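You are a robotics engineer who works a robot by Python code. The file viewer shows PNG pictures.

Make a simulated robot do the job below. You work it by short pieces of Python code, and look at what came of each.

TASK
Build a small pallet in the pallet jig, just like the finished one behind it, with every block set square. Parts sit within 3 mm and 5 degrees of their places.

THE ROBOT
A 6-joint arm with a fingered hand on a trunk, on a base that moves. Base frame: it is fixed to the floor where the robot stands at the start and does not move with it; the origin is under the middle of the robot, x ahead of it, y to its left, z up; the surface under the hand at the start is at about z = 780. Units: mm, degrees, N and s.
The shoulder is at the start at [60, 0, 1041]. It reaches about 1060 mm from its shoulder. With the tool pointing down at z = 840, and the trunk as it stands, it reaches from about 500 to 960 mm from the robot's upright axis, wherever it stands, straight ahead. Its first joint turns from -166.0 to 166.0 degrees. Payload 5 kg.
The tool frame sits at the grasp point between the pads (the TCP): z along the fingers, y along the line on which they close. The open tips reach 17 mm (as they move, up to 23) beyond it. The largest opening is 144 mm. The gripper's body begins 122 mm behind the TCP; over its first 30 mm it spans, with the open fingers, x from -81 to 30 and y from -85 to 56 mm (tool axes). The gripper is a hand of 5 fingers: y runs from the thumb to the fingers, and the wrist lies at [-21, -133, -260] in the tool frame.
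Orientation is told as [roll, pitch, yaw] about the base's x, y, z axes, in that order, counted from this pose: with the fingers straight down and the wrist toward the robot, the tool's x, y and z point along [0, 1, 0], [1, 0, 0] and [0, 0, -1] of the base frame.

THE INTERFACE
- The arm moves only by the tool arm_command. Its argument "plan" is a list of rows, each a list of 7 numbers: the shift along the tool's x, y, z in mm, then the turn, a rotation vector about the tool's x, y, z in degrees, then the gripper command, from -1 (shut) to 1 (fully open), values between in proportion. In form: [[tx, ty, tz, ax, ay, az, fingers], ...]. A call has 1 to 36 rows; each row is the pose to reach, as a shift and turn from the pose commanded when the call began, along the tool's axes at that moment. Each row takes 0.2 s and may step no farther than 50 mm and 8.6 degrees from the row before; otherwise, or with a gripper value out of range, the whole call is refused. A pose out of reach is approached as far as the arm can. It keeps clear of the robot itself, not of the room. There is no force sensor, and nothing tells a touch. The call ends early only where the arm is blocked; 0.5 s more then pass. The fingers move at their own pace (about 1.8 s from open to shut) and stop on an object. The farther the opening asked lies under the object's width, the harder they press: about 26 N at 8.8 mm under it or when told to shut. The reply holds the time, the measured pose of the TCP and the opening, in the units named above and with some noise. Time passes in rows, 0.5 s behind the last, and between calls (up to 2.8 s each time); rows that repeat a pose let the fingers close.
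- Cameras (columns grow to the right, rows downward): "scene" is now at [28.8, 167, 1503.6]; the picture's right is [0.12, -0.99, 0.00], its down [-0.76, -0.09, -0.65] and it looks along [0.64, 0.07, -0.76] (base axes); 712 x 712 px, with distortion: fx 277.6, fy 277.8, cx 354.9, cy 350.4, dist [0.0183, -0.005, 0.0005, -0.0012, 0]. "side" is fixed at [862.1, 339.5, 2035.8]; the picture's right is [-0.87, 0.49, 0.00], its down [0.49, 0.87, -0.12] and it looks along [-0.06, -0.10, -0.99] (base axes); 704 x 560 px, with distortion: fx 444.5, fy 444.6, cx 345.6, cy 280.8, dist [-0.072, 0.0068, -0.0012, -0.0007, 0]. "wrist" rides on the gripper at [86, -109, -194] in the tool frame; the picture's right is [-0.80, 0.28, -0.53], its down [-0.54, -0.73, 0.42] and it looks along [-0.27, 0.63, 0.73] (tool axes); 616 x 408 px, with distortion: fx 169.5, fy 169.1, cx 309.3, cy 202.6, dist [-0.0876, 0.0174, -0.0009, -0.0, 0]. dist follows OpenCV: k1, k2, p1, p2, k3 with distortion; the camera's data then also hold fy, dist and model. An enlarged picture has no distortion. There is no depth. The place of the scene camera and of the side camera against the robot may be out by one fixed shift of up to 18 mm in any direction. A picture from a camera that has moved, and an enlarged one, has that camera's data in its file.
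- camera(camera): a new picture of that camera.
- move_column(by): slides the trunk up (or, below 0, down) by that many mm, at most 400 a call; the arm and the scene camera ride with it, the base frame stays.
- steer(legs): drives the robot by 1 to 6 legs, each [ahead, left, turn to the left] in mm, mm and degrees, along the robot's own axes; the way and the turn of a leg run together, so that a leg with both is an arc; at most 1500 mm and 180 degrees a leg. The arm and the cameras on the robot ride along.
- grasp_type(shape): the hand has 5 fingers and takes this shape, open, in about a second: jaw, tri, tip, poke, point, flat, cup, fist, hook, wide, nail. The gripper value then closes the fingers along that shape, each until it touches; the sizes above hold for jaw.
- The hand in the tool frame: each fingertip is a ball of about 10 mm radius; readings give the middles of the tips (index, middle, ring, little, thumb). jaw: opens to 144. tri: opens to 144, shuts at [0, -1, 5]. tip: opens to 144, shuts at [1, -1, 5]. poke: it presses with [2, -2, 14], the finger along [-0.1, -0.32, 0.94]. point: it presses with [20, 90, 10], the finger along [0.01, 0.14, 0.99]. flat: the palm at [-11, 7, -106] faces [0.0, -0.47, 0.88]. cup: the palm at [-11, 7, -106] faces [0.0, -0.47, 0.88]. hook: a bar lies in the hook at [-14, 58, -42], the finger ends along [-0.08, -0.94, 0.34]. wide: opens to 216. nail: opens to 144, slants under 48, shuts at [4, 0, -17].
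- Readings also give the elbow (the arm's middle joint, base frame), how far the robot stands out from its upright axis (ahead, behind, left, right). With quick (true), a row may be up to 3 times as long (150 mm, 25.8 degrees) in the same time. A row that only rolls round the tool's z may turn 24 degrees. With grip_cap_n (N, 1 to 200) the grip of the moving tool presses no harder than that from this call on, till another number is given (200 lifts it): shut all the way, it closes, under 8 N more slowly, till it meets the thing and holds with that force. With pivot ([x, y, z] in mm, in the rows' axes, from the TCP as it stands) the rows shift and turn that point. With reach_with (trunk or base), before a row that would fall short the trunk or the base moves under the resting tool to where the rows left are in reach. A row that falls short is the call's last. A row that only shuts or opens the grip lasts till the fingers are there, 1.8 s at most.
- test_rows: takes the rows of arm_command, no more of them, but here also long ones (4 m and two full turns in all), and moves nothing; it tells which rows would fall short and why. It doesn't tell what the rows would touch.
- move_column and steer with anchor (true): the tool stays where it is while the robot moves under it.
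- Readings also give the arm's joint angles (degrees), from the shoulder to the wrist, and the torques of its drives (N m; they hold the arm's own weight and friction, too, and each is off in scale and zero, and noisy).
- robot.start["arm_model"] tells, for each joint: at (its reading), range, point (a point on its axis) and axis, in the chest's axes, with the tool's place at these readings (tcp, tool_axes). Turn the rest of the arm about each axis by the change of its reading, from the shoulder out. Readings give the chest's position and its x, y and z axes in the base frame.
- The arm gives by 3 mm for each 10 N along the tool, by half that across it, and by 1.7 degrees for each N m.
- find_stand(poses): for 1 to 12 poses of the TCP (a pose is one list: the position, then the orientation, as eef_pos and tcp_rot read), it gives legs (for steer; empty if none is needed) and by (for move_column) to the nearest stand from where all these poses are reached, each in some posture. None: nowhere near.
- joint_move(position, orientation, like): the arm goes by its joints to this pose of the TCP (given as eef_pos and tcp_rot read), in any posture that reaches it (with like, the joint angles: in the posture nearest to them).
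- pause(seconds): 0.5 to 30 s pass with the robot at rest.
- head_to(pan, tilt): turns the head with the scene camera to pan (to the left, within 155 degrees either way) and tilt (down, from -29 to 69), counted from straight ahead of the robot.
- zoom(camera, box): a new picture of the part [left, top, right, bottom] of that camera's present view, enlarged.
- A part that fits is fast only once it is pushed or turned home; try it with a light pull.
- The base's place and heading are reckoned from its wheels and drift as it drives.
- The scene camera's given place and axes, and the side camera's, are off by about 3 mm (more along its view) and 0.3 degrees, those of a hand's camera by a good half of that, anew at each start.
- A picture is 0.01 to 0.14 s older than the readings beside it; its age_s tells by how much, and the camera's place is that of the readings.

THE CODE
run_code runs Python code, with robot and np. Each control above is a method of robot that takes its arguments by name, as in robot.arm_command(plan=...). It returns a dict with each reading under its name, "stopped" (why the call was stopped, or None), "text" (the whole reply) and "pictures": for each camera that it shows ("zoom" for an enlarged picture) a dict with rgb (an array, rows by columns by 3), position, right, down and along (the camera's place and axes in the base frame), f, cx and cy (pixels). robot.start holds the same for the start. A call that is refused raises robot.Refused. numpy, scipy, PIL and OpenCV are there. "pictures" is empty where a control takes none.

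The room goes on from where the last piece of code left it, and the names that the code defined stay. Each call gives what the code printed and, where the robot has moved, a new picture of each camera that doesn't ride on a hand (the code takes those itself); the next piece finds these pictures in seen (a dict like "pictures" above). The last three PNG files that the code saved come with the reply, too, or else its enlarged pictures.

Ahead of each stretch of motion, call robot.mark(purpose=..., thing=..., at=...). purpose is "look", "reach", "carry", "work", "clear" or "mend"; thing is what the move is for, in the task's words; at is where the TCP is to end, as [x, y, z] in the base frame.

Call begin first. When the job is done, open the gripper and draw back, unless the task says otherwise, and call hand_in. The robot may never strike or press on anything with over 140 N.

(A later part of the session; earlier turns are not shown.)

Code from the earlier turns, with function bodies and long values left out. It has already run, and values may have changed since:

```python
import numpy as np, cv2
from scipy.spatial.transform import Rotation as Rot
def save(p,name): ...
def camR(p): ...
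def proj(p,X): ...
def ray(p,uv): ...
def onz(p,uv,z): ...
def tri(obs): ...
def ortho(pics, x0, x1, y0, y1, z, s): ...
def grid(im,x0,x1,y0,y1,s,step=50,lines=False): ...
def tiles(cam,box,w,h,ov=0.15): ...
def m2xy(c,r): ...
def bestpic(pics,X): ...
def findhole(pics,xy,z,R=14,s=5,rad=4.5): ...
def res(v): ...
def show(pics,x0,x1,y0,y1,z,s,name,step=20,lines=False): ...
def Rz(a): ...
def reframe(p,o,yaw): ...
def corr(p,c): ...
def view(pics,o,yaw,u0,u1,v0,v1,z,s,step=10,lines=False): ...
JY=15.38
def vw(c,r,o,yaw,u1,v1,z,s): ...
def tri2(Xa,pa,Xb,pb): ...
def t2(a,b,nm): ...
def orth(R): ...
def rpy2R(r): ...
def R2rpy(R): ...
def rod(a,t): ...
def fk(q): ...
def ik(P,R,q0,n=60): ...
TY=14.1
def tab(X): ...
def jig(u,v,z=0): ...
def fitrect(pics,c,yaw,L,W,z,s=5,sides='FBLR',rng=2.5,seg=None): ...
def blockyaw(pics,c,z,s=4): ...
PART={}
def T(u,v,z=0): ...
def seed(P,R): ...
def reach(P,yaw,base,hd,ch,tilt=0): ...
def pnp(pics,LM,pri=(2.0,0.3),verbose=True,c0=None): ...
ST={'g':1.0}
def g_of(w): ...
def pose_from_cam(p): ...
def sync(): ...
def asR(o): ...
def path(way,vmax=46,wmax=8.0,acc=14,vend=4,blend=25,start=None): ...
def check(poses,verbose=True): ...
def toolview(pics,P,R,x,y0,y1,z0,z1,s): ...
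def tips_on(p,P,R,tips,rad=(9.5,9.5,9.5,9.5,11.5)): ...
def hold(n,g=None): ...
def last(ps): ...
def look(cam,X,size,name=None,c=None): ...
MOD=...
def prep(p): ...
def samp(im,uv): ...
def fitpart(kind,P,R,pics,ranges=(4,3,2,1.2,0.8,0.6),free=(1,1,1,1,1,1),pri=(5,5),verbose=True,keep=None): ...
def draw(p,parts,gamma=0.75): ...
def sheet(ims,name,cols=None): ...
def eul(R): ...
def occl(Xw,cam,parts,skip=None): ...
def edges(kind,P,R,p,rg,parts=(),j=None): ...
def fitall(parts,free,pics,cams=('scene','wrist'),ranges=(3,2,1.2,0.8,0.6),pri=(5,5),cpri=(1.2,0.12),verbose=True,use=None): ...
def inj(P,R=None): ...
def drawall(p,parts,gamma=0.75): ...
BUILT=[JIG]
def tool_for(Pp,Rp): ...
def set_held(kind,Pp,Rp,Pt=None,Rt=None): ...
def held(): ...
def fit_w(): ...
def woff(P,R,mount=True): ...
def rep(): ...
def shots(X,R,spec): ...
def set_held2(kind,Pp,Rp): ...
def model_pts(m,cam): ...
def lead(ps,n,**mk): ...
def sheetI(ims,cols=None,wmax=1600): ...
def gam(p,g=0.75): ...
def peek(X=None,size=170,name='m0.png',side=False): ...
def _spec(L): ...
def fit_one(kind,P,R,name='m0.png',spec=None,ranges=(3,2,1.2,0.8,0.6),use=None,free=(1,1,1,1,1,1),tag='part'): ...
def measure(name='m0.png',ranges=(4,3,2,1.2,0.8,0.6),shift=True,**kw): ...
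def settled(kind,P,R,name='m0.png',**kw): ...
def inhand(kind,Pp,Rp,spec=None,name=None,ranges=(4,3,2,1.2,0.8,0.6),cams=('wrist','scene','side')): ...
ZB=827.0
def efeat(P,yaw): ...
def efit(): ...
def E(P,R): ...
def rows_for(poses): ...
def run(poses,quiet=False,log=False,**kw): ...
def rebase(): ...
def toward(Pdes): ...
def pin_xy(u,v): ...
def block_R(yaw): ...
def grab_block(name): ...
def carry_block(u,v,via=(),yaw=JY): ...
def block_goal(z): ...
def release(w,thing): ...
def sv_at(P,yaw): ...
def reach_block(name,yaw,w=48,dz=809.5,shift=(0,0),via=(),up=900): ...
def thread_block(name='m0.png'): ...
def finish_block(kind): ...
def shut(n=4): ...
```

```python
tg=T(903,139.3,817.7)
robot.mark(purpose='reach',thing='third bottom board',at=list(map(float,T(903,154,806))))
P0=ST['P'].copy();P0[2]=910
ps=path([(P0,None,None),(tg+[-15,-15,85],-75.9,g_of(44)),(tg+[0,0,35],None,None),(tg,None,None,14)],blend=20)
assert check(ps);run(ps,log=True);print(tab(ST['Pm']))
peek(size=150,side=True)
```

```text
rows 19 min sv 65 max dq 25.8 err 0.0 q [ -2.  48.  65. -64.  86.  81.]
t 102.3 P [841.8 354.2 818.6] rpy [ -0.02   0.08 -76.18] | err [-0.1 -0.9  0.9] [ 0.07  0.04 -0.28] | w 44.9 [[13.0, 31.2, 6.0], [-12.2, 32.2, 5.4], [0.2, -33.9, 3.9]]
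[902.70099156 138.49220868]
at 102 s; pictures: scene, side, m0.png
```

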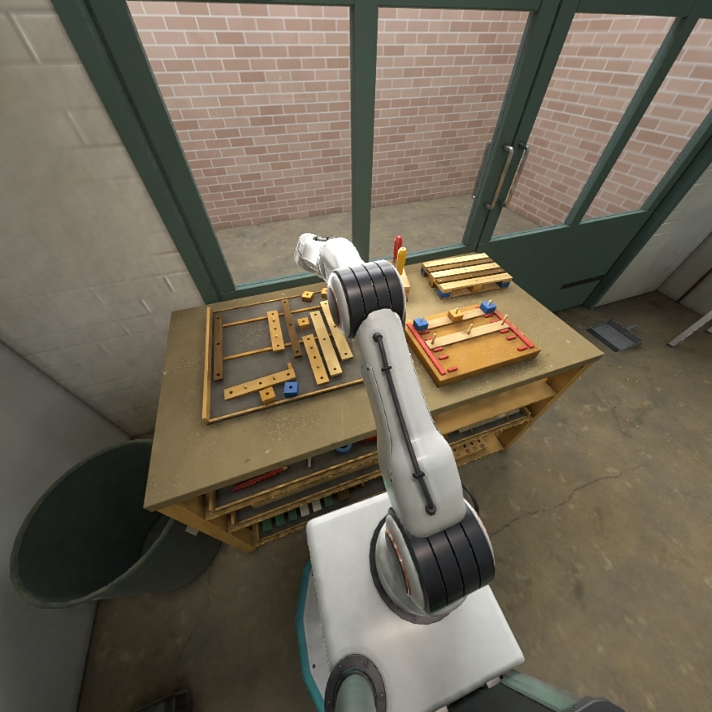

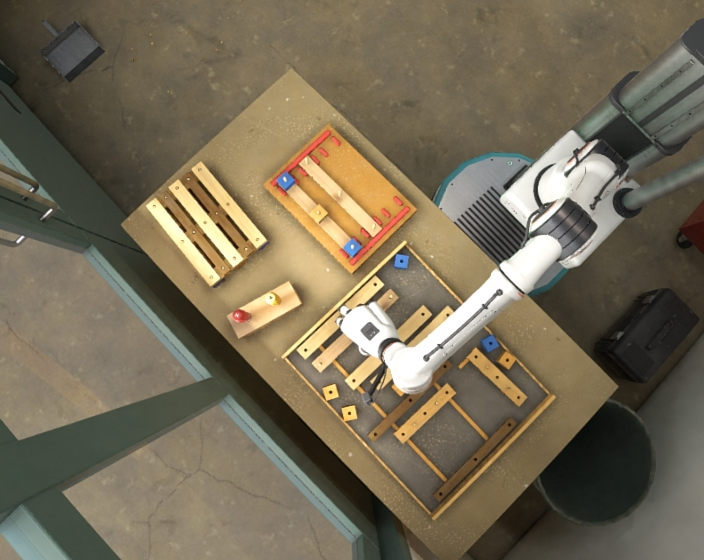

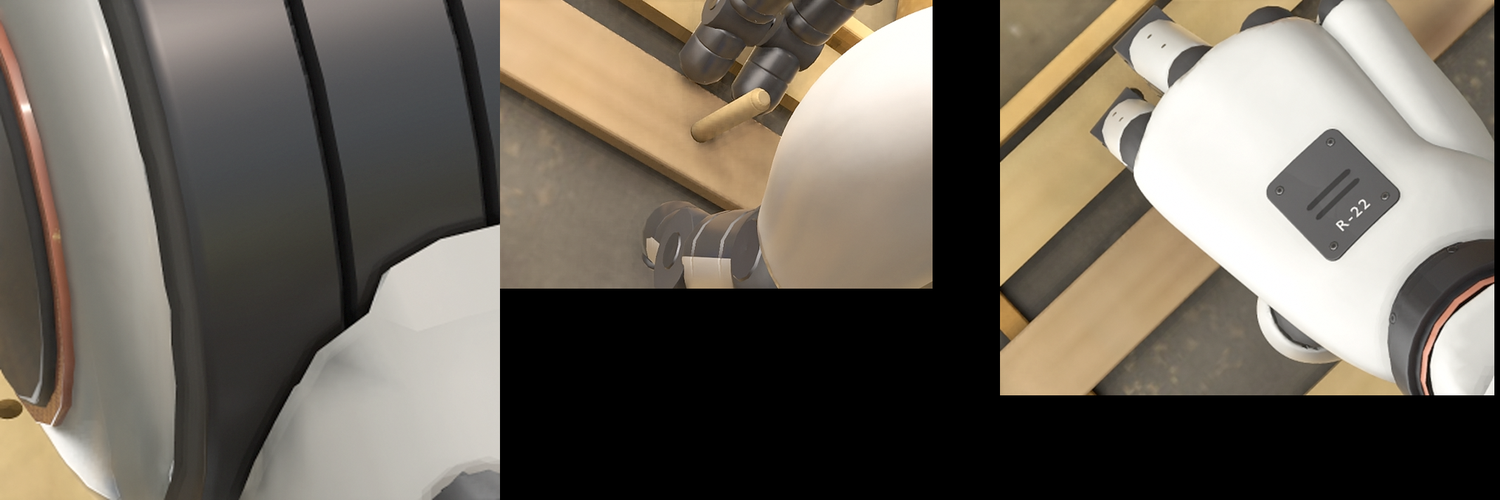

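```python
ps=path([(T(903,143,816.3),None,None,4),(T(903,160,816.0),None,None,8)],blend=1,vend=3)
ps+=path([(T(903,154.8,812),None,None,5),(T(903,154.5,805.3),None,None,4)],start=ps[-1],blend=1,vend=2)
run(ps);print(tab(ST['Pm']),ST['r']['joint torques'])
Pb,Rb=inhand('B',T(903,152,805.2),Rz(TY),cams=('wrist','side'),ranges=(6,5,4,3,2,1.2,0.8,0.6),name='m0.png');print(tab(Pb),Pb[2],eul(Rb))
```

```text
t 104.4 P [836.7 369.9 806.4] rpy [  0.11   0.03 -76.3 ] | err [-1.4  0.   1.1] [ 0.06 -0.1  -0.4 ] | w 44.9 [[13.0, 31.2, 6.0], [-12.2, 32.2, 5.4], [0.2, -33.9, 3.9]]
[901.6122709  154.88266967] [-0.29, -34.77, 0.93, -14.33, -1.73, -0.11, 0.04]
wrist/free 145/170 side/free 136/164 | wrist[-0.85 -0.15 -0.53  0.01  0.02  0.01]
  sd [array([0.07, 0.05, 0.48, 0.12, 0.08, 0.02])]
  in tool [0.77 1.84 1.48] rot [ 0.02 -0.05  1.01]
[902.37623762 153.04044051] 804.9689246995679 [ 0.05045993 -0.16270872 14.71270828]
at 104 s; pictures: scene, side, m0.png
```

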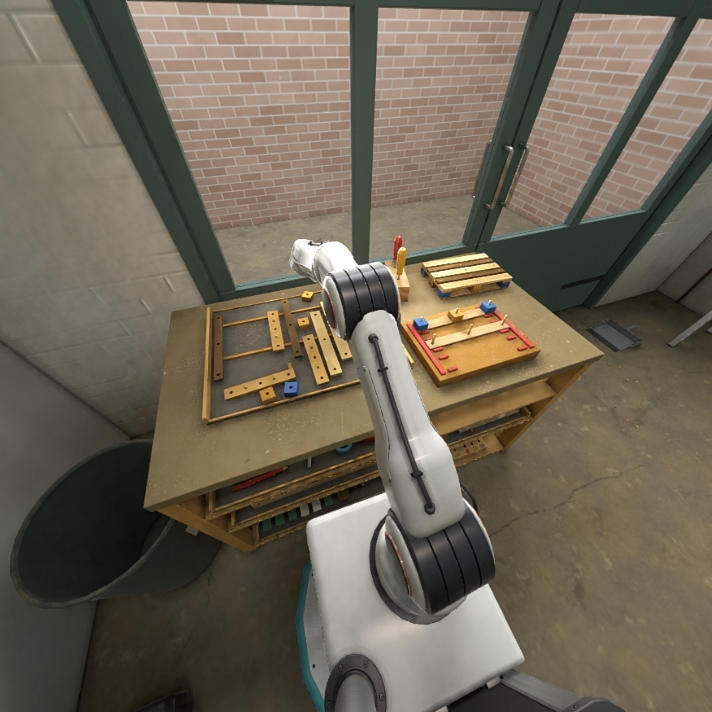

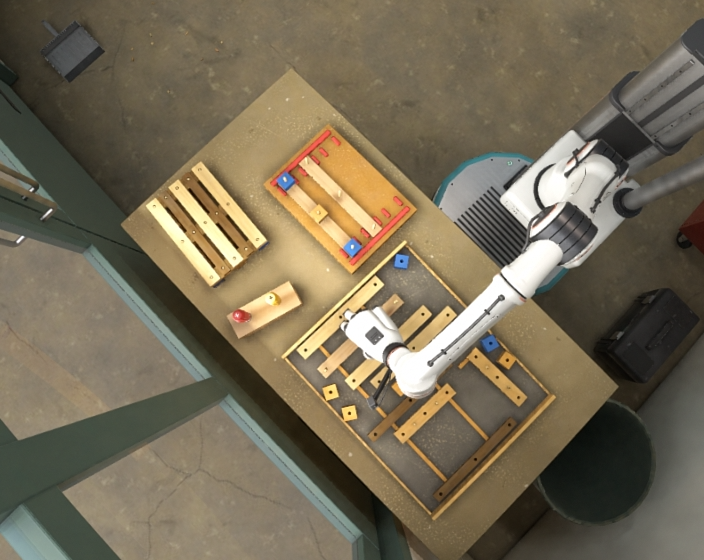

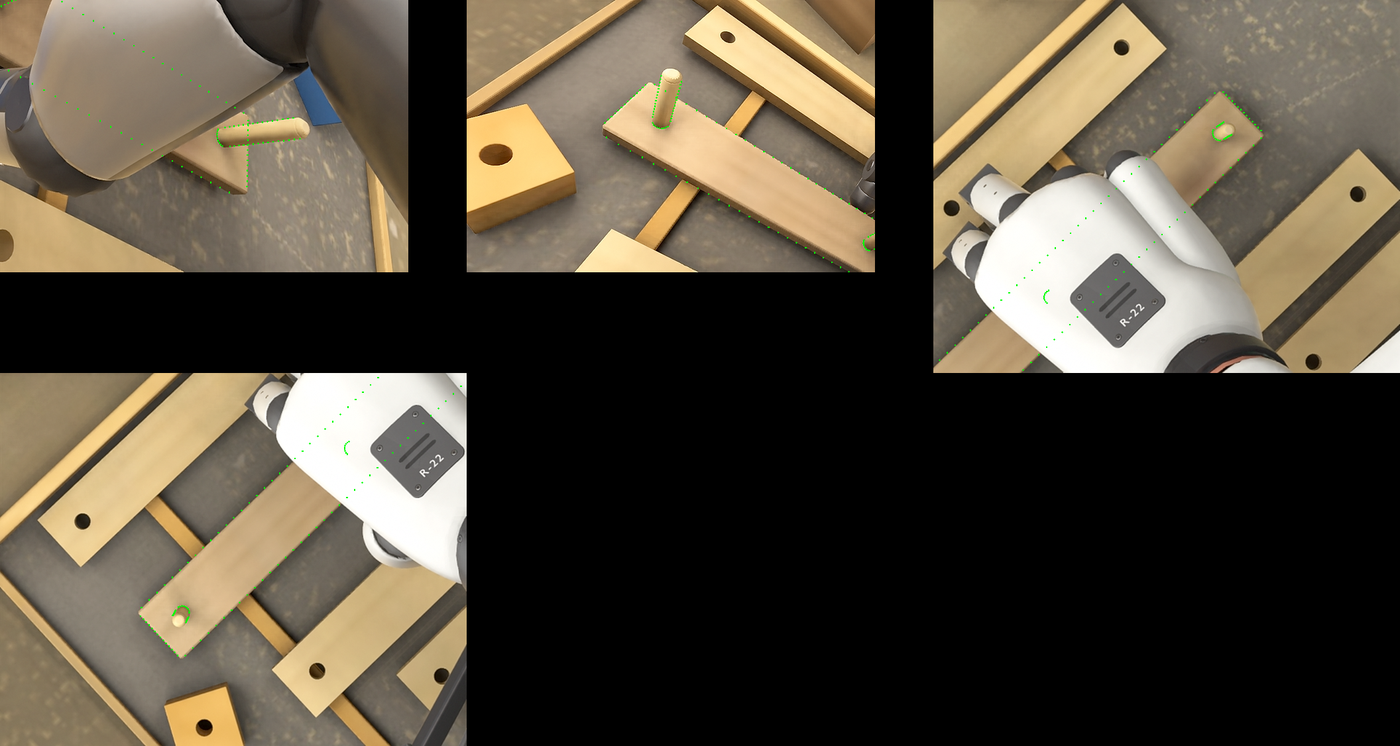

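```python
shut()
Pb,Rb=inhand('B',Pb,Rb,cams=('wrist','side'));set_held2('B',Pb,Rb)
assert ST['hP'][2]<2.8
Pt,Rt=tool_for(jig(-82,0,840),Rz(JY+90));print(Pt,R2rpy(Rt))
robot.mark(purpose='carry',thing='third bottom board',at=list(map(float,Pt-[0,0,6])))
ps=path([(ST['P']+[0,0,15],None,None,10),(T(880,150,895),None,None),(T(690,20,912),-10,None),(Pt+[0,0,66],Rt,None),(Pt,Rt,None,20)],blend=25,vmax=42,wmax=7.5,acc=12)
assert check(ps);run(ps,log=True)
Pb,Rb=measure()
```

```text
t 105.7 P [836.6 370.  806.1] rpy [  0.08   0.1  -76.26] | err [-1.5  0.2  0.8] [ 0.11 -0.05 -0.36] | w 31.6 [[11.8, 23.7, 5.6], [-12.7, 25.0, 4.9], [0.5, -27.3, 4.1]]
wrist/free 120/149 side/free 72/102 | wrist[-1.55 -1.12 -0.07 -0.02  0.04 -0.03]
  sd [array([0.11, 0.08, 0.52, 0.18, 0.09, 0.02])]
  in tool [1.05 1.46 2.46] rot [0.16 1.58 0.32]
[618.9610828  -22.03632703 842.42917352] [ 1.50456327 -0.2586307  15.42520361]
rows 23 min sv 50 max dq 30.4 err 0.0 q [  60.   23.  103.   33.   55. -107.]
t 111.6 P [619.2 -22.5 842.8] rpy [ 1.77  0.05 15.07] | err [ 0.2 -0.4  0.4] [ 0.17  0.36 -0.36] | w 30.2 [[11.8, 23.7, 5.6], [-12.7, 25.0, 4.9], [0.5, -27.3, 4.1]]
scene/fix 382/449 scene/free 239/269 side/free 163/187 wrist/fix 162/184 wrist/free 153/172 | scene[-0.09  0.23  0.58  0.05 -0.   -0.02] wrist[-0.53  0.37 -0.54 -0.03 -0.01 -0.  ]
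  sd [array([0.04, 0.04, 0.08, 0.09, 0.03, 0.02])]
   held in jig [-85.67  -0.01 841.25] [ 0.26 -1.26 91.88]
at 112 s; pictures: scene, side, m0.png
```

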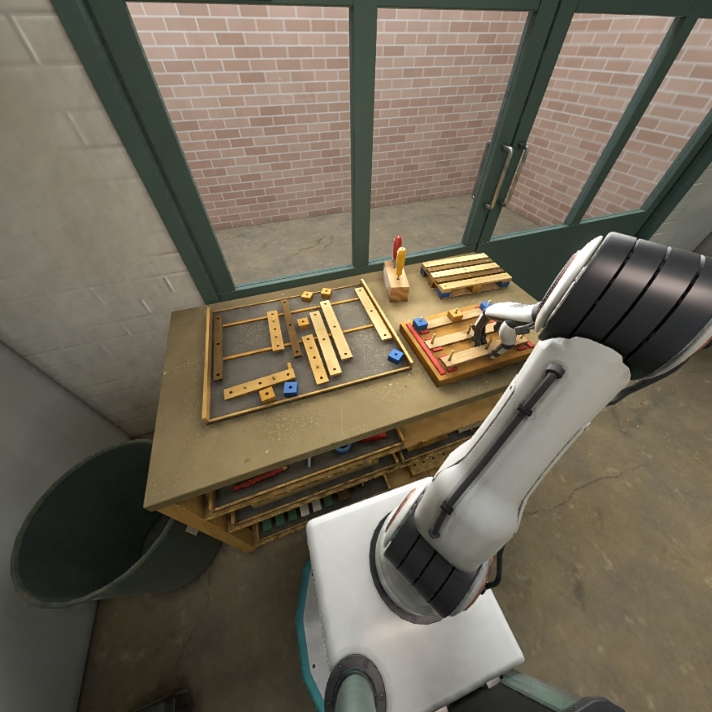

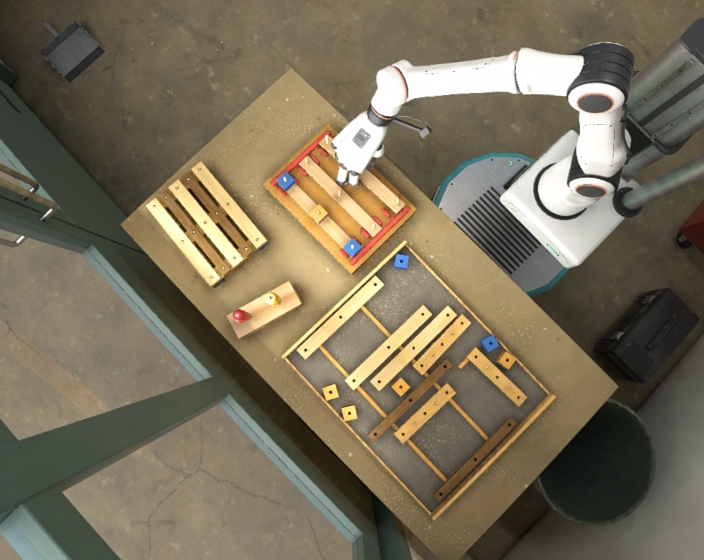

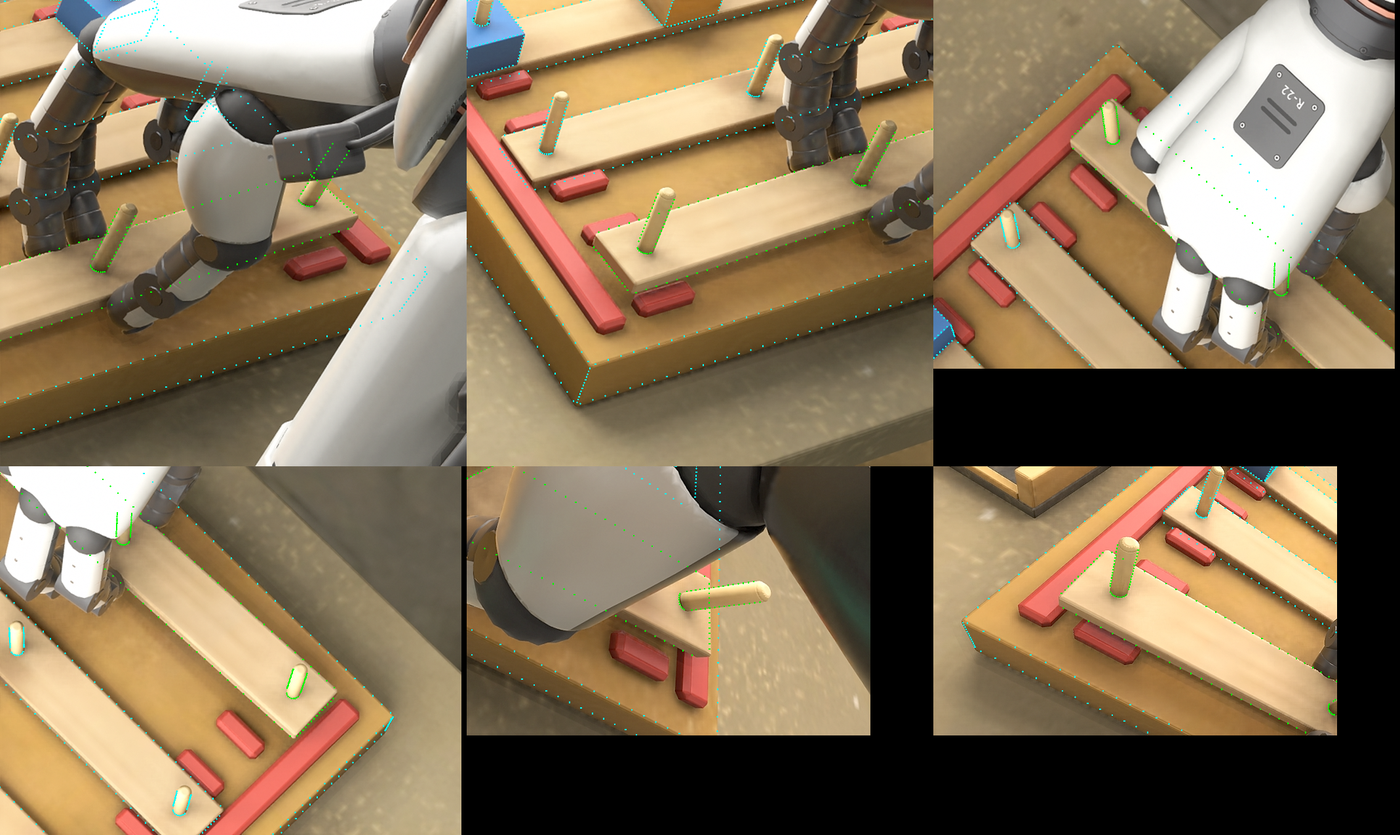

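```python
Pt,Rt=tool_for(jig(-82,0,833.3),Rz(JY+90));print(Pt,R2rpy(Rt))
ps=path([(Pt+[0,0,5],Rt,None,5),(Pt,Rt,None,3)],blend=1,vend=2);run(ps)
Pb,Rb=measure(name=None,shift=False);q,e=inj(Pb,Rb)
if abs(q[0]+82)<1.0 and abs(q[1])<1.0 and abs(e[2]-90)<0.35:
    release(43,'third bottom board');pl=settled('B',jig(-82,0,ZB),Rz(JY+90))
```

```text
[622.52547458 -21.21736137 834.61126742] [ 0.25728267 -0.55758105 13.54912612]
t 113.0 P [622.1 -20.4 836.1] rpy [ 0.41 -0.56 13.4 ] | err [-0.4  0.9  1.5] [ 0.15  0.03 -0.15] | w 30.3 [[11.5, 23.3, 5.2], [-11.7, 25.0, 5.1], [-1.4, -27.5, 3.9]]
scene/fix 347/393 scene/free 242/264 side/free 165/189 wrist/fix 145/166 wrist/free 146/173 | scene[-0.33  0.19  0.77  0.05 -0.   -0.02] wrist[-0.02 -0.44 -1.01  0.09  0.01 -0.07]
  sd [array([0.04, 0.04, 0.07, 0.09, 0.03, 0.02])]
   held in jig [-81.98   0.52 833.77] [-0.38 -0.76 90.73]
at 113 s; pictures: scene, side, 670_zoom.png, 672_zoom.png, 674_zoom.png
```

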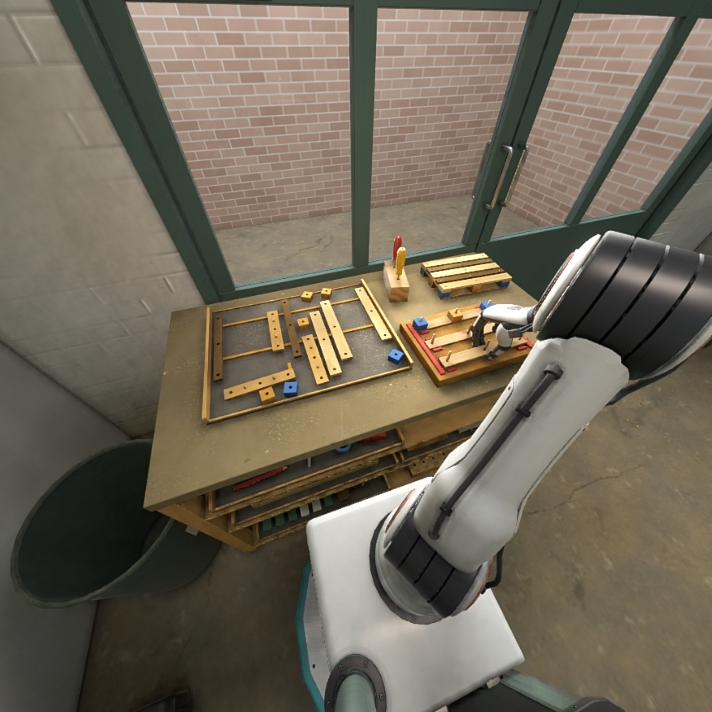

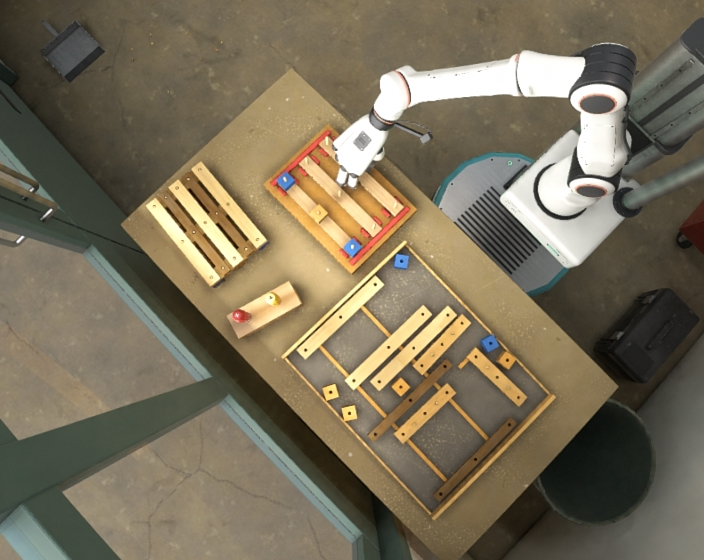

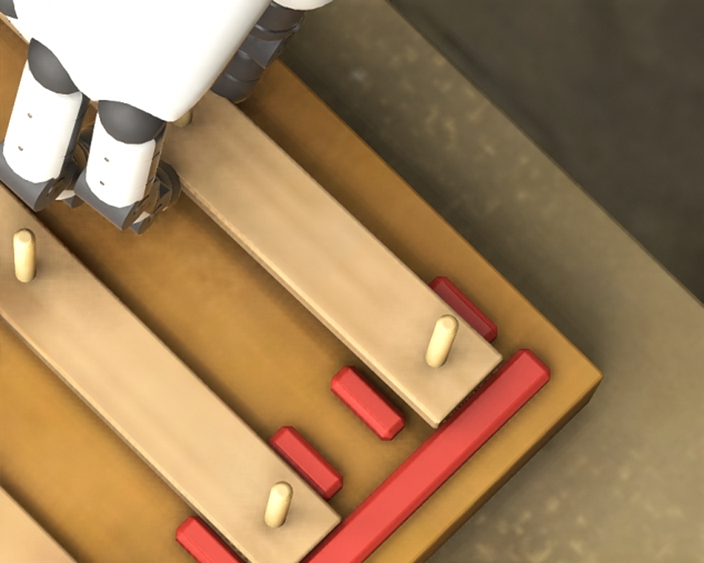

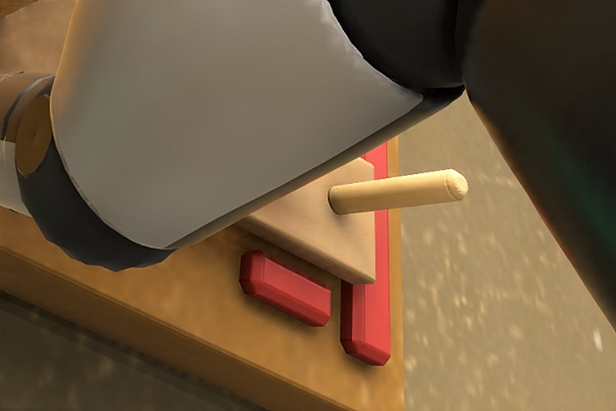

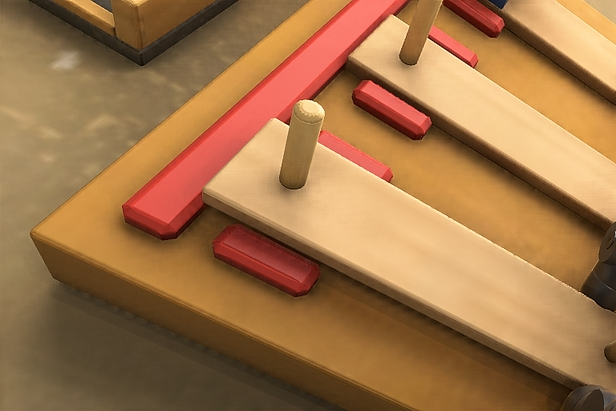

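```python
Rt=Rz(-0.73)@ST['R'];Pt=ST['P']+Rz(JY)@[0,-0.5,0]
run([(Pt,Rt,-1.0)]*2)
Pb,Rb=measure(name=None,shift=False);q,e=inj(Pb,Rb)
if abs(q[0]+82)<1.0 and abs(q[1])<1.0 and abs(e[2]-90)<0.45:
    release(43,'third bottom board');pl=settled('B',jig(-82,0,ZB),Rz(JY+90))
```

```text
t 113.5 P [622.9 -20.7 836.2] rpy [ 0.47 -0.52 12.82] | err [0.3 1.  1.6] [0.2  0.09 0.  ] | w 30.3 [[11.5, 23.3, 5.2], [-11.7, 25.0, 5.1], [-1.4, -27.5, 3.9]]
scene/fix 359/407 scene/free 257/275 side/free 163/186 wrist/fix 149/171 wrist/free 152/174 | scene[-0.65  0.49  0.91  0.05 -0.01 -0.03] wrist[-1.05 -0.42 -1.21  0.06  0.02 -0.04]
  sd [array([0.04, 0.04, 0.07, 0.09, 0.03, 0.02])]
   held in jig [-82.2    0.24 833.69] [-0.22 -0.92 90.17]
t 115.2 P [623.  -21.  836.5] rpy [ 0.43 -0.46 12.87] | err [0.3 0.7 1.9] [0.15 0.14 0.05] | w 43.5 [[11.8, 32.1, 5.8], [-11.3, 31.1, 5.4], [0.3, -33.5, 3.9]]
scene/fix 311/346 scene/free 270/285 side/free 156/214 wrist/fix 121/143 wrist/free 144/169 | scene[-0.75  0.3   0.81  0.05 -0.01 -0.01] wrist[-0.97 -0.38 -1.25  0.06  0.03 -0.06]
  sd [array([0.04, 0.04, 0.07, 0.08, 0.03, 0.02])]
   placed in jig [-82.17   0.33 828.21] [-6.15 -0.07 89.94]
at 115 s; pictures: scene, side, m0.png
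```

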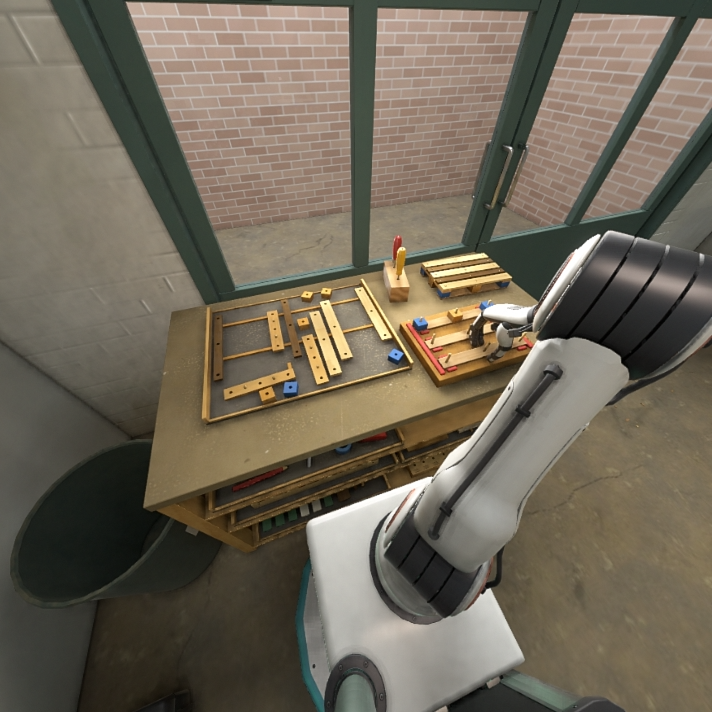

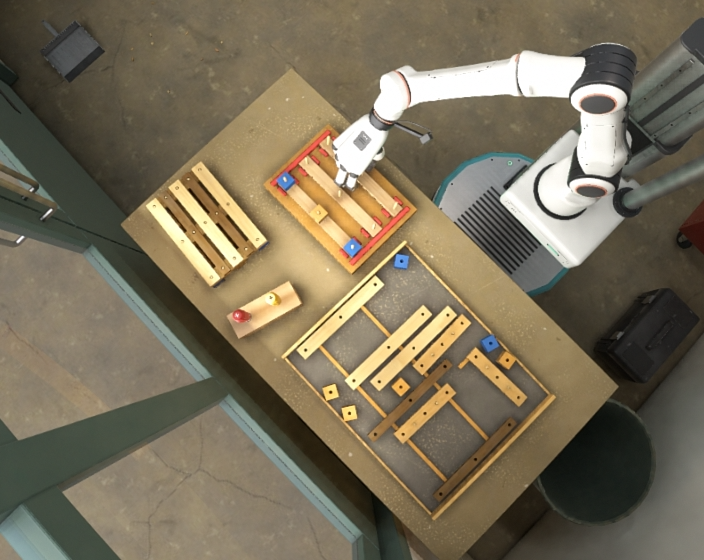

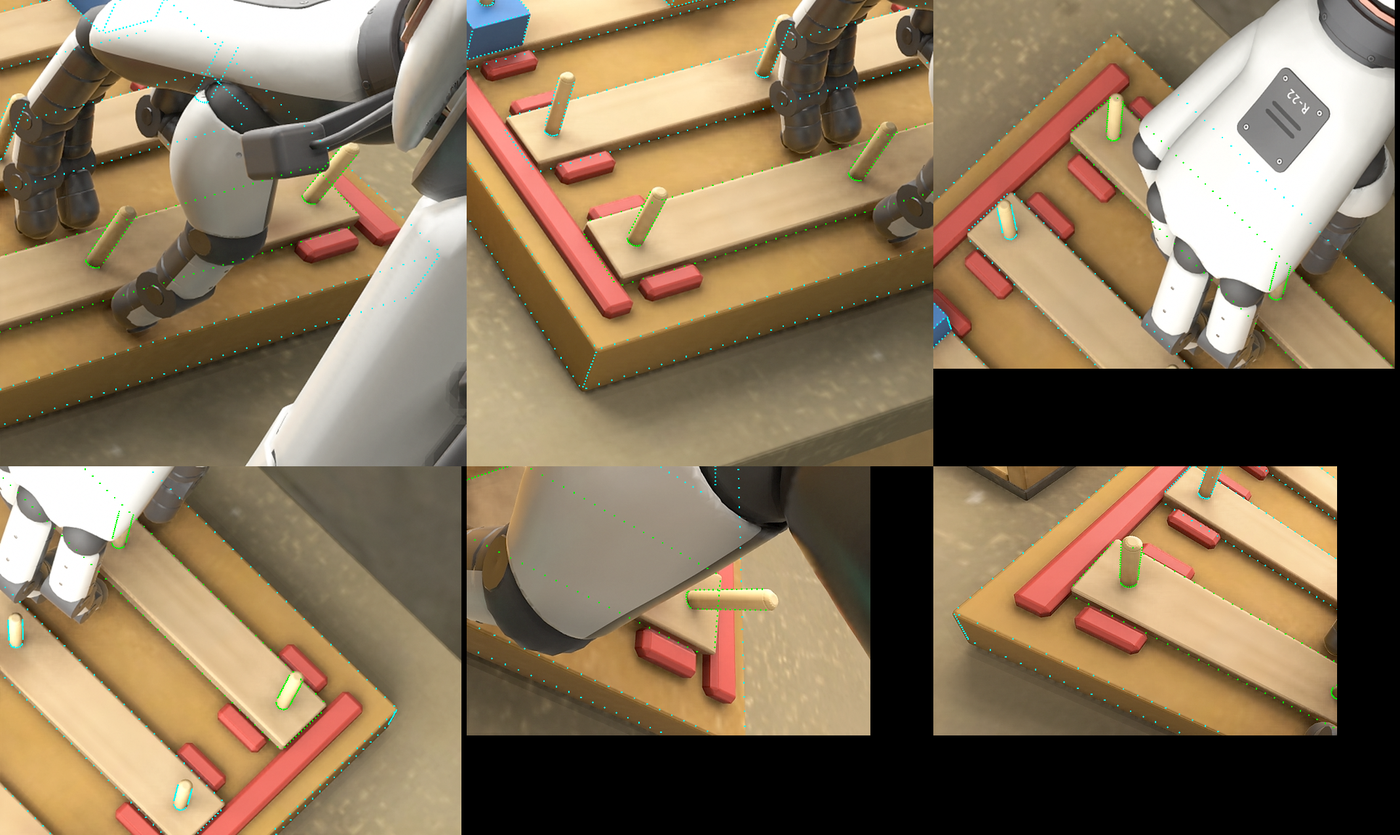

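```python
robot.mark(purpose='work',thing='third bottom board (press home)',at=list(map(float,jig(-104,28,841))))
Rl=asR(JY-1)
ps=path([(ST['P']+[0,0,17],None,None),(jig(-103,28,852),Rl,None,14),(jig(-103,28,846),None,None,5),(jig(-104.5,28,840.3),None,None,2.5)],blend=3,vend=1.5)
assert check(ps);run(ps);print(ST['r']['joint torques'])
pl=settled('B',jig(-82,0,ZB),Rz(JY+90))
```

```text
rows 8 min sv 97 max dq 2.3 err 0.0 q [  60.   17.  111.   36.   50. -109.]
t 117.1 P [591.7   0.9 844.3] rpy [ 0.12 -0.44 14.02] | err [0.8 0.4 4. ] [ 0.23 -0.4  -0.36] | w 41.5 [[11.8, 32.1, 5.8], [-11.3, 31.1, 5.4], [-0.1, -33.3, 4.9]]
[0.7, -20.88, 0.85, -11.48, 0.63, 0.13, -0.05]
scene/fix 281/311 scene/free 164/215 side/free 153/181 wrist/fix 125/134 wrist/free 148/166 | scene[-0.31 -0.18  0.49  0.09 -0.02 -0.02] wrist[-0.7   0.7  -0.6   0.03  0.04  0.01]
  sd [array([0.04, 0.04, 0.08, 0.1 , 0.04, 0.02])]
   placed in jig [-81.82   0.34 826.45] [-0.24 -0.03 89.94]
at 117 s; pictures: scene, side, m0.png
```

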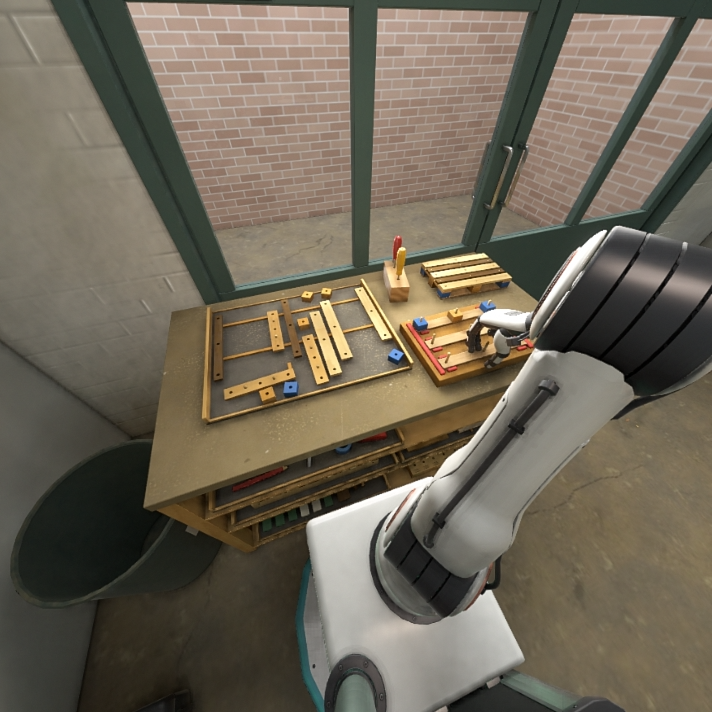

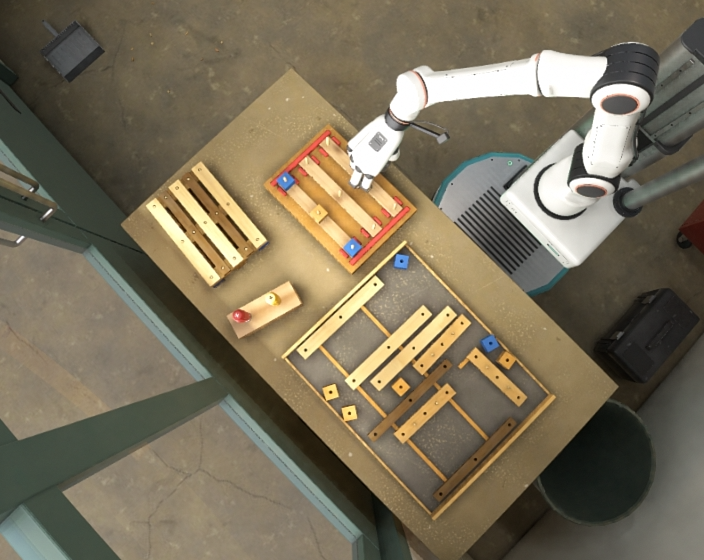

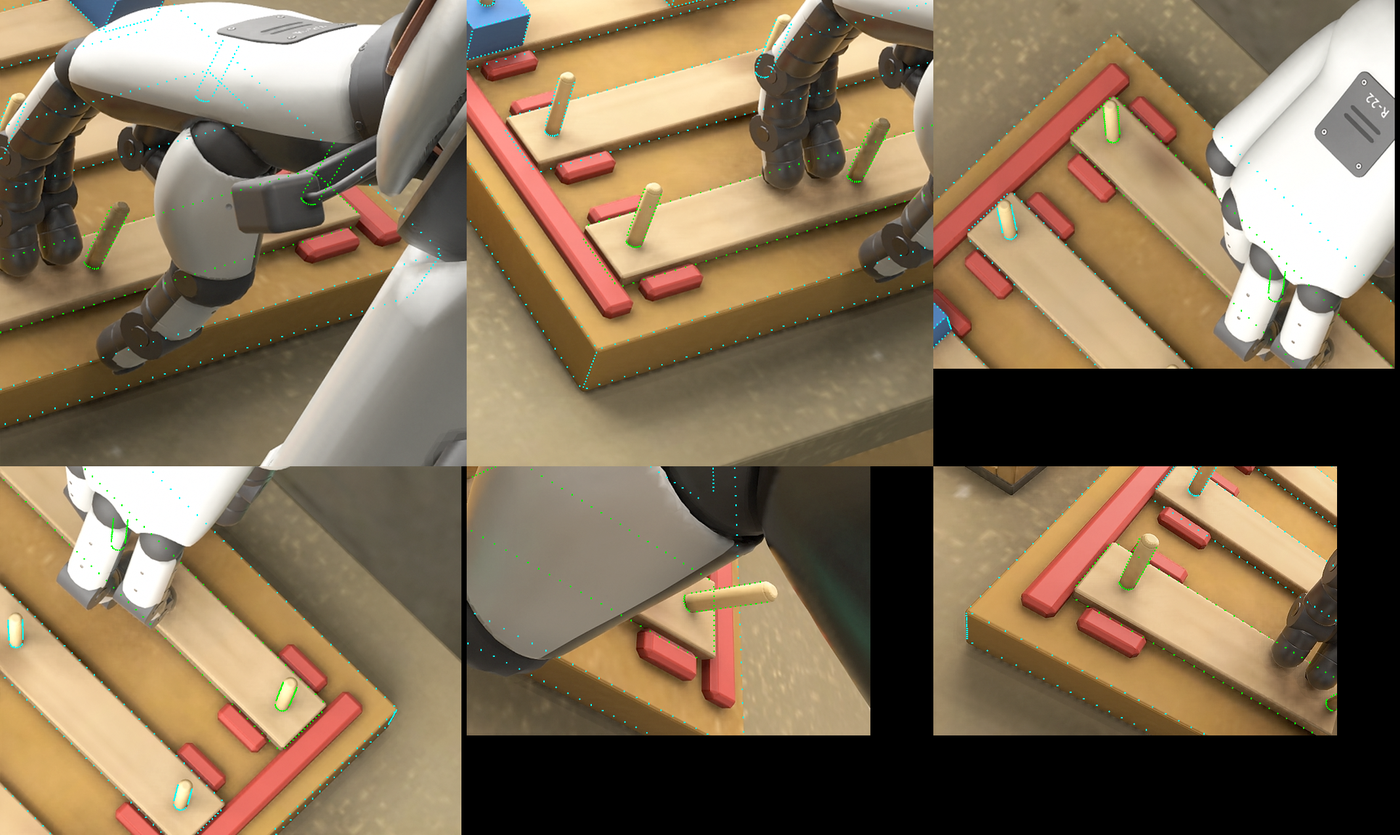

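```python
BUILT.append(('B',jig(-81.85,0.3,826.6),Rz(JY+89.94)))
HS=np.array([[0,30,5,22],[0,-33,4,13],[0,52,-44,28],[0,-50,-30,16],[-25,20,-100,55],[-10,-50,-130,50],[-21,-100,-210,50],[86,-109,-194,32],[-21,-133,-260,58]],float)
OBST=[(np.array([985,183,z]),16) for z in range(850,975,15)]+[(np.array([1075,183,z]),16) for z in range(850,975,15)]+[(np.array([x,y,850]),12) for x in range(945,1130,20) for y in(155,210)]
def clearance(poses,heldpart=False):
    O=np.array([o for o,r in OBST]);Or=np.array([r for o,r in OBST]);m=1e9
    for P,R,g in poses:
        X=P+HS[:,:3]@R.T;rr=HS[:,3]
        if heldpart:
            L=MOD[ST['hk']]['L']/2;Y=P+(ST['hP']+np.array([[s,0,-4] for s in np.linspace(-L,L,9)])@ST['hR'].T)@R.T;X=np.vstack([X,Y]);rr=np.r_[rr,[19]*9]
        m=min(m,(np.linalg.norm(X[:,None]-O[None],axis=2)-rr[:,None]-Or[None]).min())
    return m
_check=check
def check(poses,heldpart=False):
    c=clearance(poses,heldpart);print('clear %.0f'%c,end=' ');return _check(poses) and c>20
def tilted(yaw,ax,ay=0): return asR(yaw)@Rot.from_euler('xy',[ax,ay],degrees=True).as_matrix()
def carry_block(u,v,via=(),yaw=JY,lift=45):
    X=pin_xy(u,v);Pt,Rt=tool_for([X[0],X[1],ZB+42+24+4.5],Rz(yaw-90));ST['tgt']=(u,v,yaw)
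    robot.mark(purpose='carry',thing=('blue' if ST['hk']=='K' else 'plain')+' block',at=list(map(float,Pt-[0,0,46])))
    ps=path([(ST['P']+[0,0,lift],None,None),*via,(Pt+[0,0,22],Rt,None),(Pt,Rt,None,12)],blend=20)
    assert check(ps,True);run(ps,log=True)
print(sv_at(PART['N2']['c'],tilted(-12.2,-3)),sv_at(PART['N1']['c'],tilted(-17.5,-3)),sv_at(PART['N1']['c']+[-10,0,85],tilted(-17.5,-3)))
reach_block('N2',tilted(PART['N2']['yaw'],-3),dz=811.8,via=[(T(820,110,915),0,None)])
peek(size=130,side=True)
```

```text
(58, array([ -0.,  59.,  48., -38.,  46.,  30.])) (50, array([ -7.,  62.,  42., -47.,  55.,  40.])) (47, array([ -7.,  57.,  40., -47.,  63.,  33.]))
clear 128 rows 21 min sv 56 max dq 14.8 err 0.0 q [ -0.  59.  48. -38.  46.  30.]
t 122.4 P [985.1 462.5 811.5] rpy [ -0.17  -2.78 -12.22] | err [ 0.5  0.8 -0.3] [-0.12  0.25 -0.04] | w 45.1 [[12.2, 33.6, 6.2], [-11.6, 34.5, 5.6], [0.1, -35.3, 5.2]]
at 122 s; pictures: scene, side, m0.png
```

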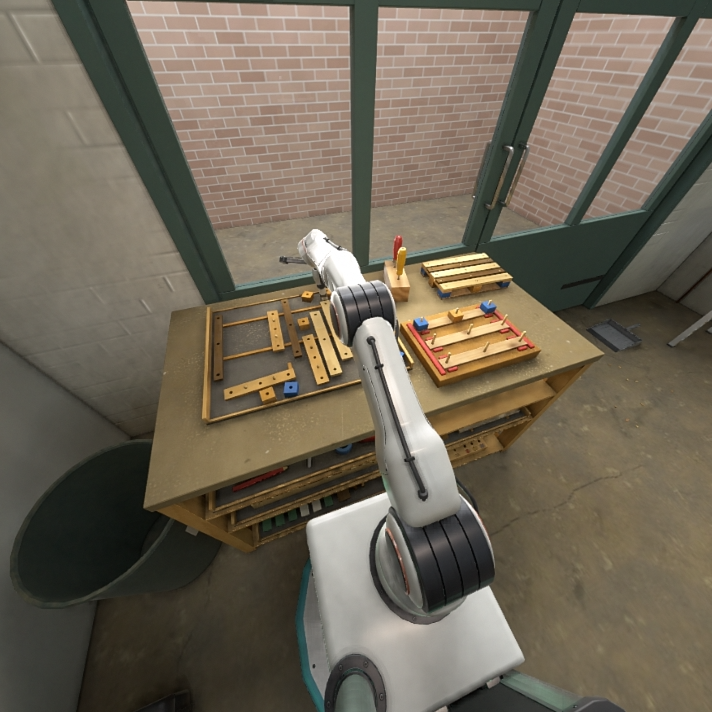

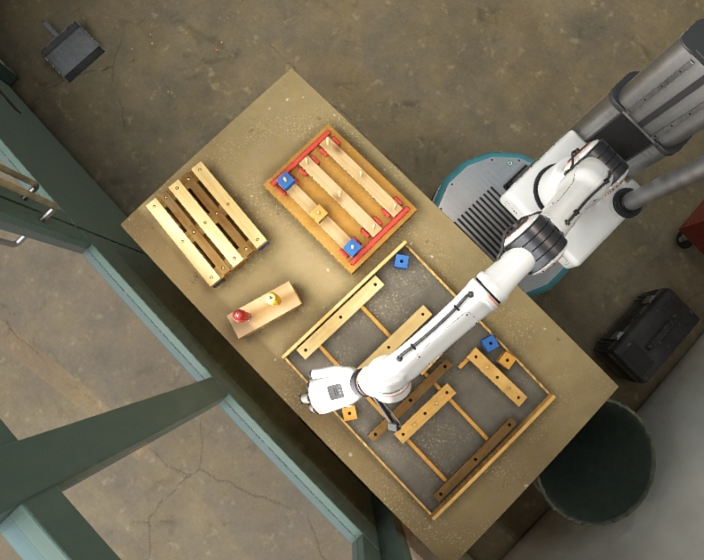

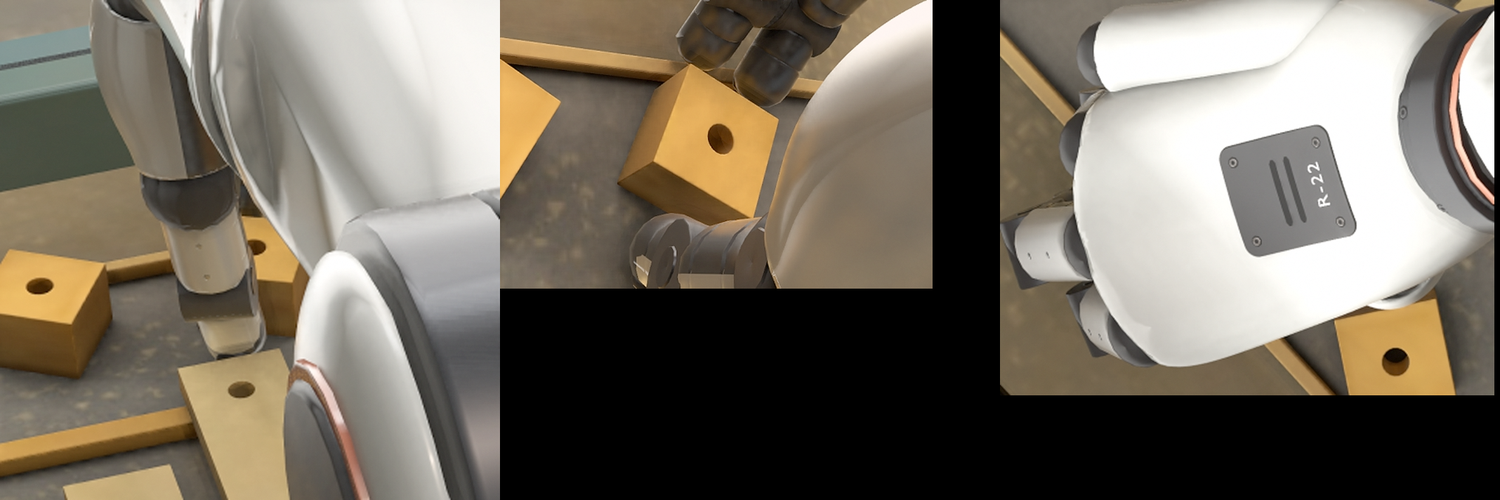

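```python
grab_block('N2')
carry_block(0,-132,via=[(T(930,140,900),None,None),(T(740,-80,918),10,None)])
if thread_block():finish_block('N')
```

```text
t 124.2 P [985.1 462.7 811.7] rpy [ -0.16  -2.81 -12.22] | err [ 0.3  0.7 -0. ] [-0.12  0.22 -0.04] | w 31.5 [[12.3, 26.9, 5.6], [-12.4, 27.1, 4.9], [-0.7, -25.1, 4.0]]
wrist/free 106/108 | 
  sd [array([0.19, 0.29, 0.45, 0.39, 0.28, 0.26])]
  in tool [-0.51  1.51 -2.03] rot [-3.06 -1.14 -0.75]
clear 88 rows 21 min sv 57 max dq 18.4 err 0.0 q [ 60.  44.  62.  22.  72. -99.]
t 129.6 P [ 731.8 -124.8  894.9] rpy [ 1.39 -3.08 15.99] | err [-0.8  0.7 -0.5] [ 0.07  0.21 -0.17] | w 30.3 [[11.4, 26.2, 5.9], [-12.5, 25.8, 5.6], [-1.2, -24.8, 4.1]]
scene/fix 295/333 scene/free 88/114 side/free 76/96 wrist/fix 71/79 wrist/free 116/122 | scene[-2.14  0.95  1.02  0.01 -0.03  0.04] wrist[-0.17  0.45 -0.12 -0.02 -0.    0.01]
  sd [array([0.07, 0.05, 0.09, 0.22, 0.17, 0.19])]
   held in jig [  -1.05 -130.69  896.95] [  0.08  -0.08 -88.89]
t 131.6 P [ 733.4 -125.1  850.5] rpy [ 1.59 -2.89 14.59] | err [-0.3  0.9  1.1] [ 0.17  0.35 -0.44] | w 30.2 [[11.4, 26.2, 5.9], [-12.5, 25.8, 5.6], [-1.2, -24.8, 4.1]]
scene/fix 304/340 scene/free 89/102 side/free 70/82 wrist/fix 41/43 wrist/free 102/111 | scene[-2.22  0.74  1.06  0.01 -0.02  0.06] wrist[-0.91  0.43 -0.4   0.04  0.04  0.01]
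  sd [array([0.07, 0.06, 0.1 , 0.24, 0.19, 0.18])]
   held in jig [  -0.32 -131.07  852.03] [ -0.02   0.23 -90.29]
t 133.3 P [ 733.3 -125.2  850.9] rpy [ 1.53 -2.9  14.59] | err [-0.4  0.9  1.5] [ 0.12  0.32 -0.44] | w 48.6 [[11.3, 34.0, 5.7], [-12.7, 34.4, 4.6], [-0.2, -35.8, 3.2]]
scene/fix 302/335 scene/free 102/108 side/free 73/92 wrist/fix 39/41 wrist/free 106/112 | scene[-2.17  0.79  1.24  0.01 -0.02  0.06] wrist[-0.78  0.38 -0.45  0.02  0.02 -0.01]
  sd [array([0.07, 0.05, 0.09, 0.23, 0.19, 0.17])]
   placed in jig [  -0.38 -130.9   850.77] [  0.03  -0.4  -90.46]
at 133 s; pictures: scene, side, m0.png
```

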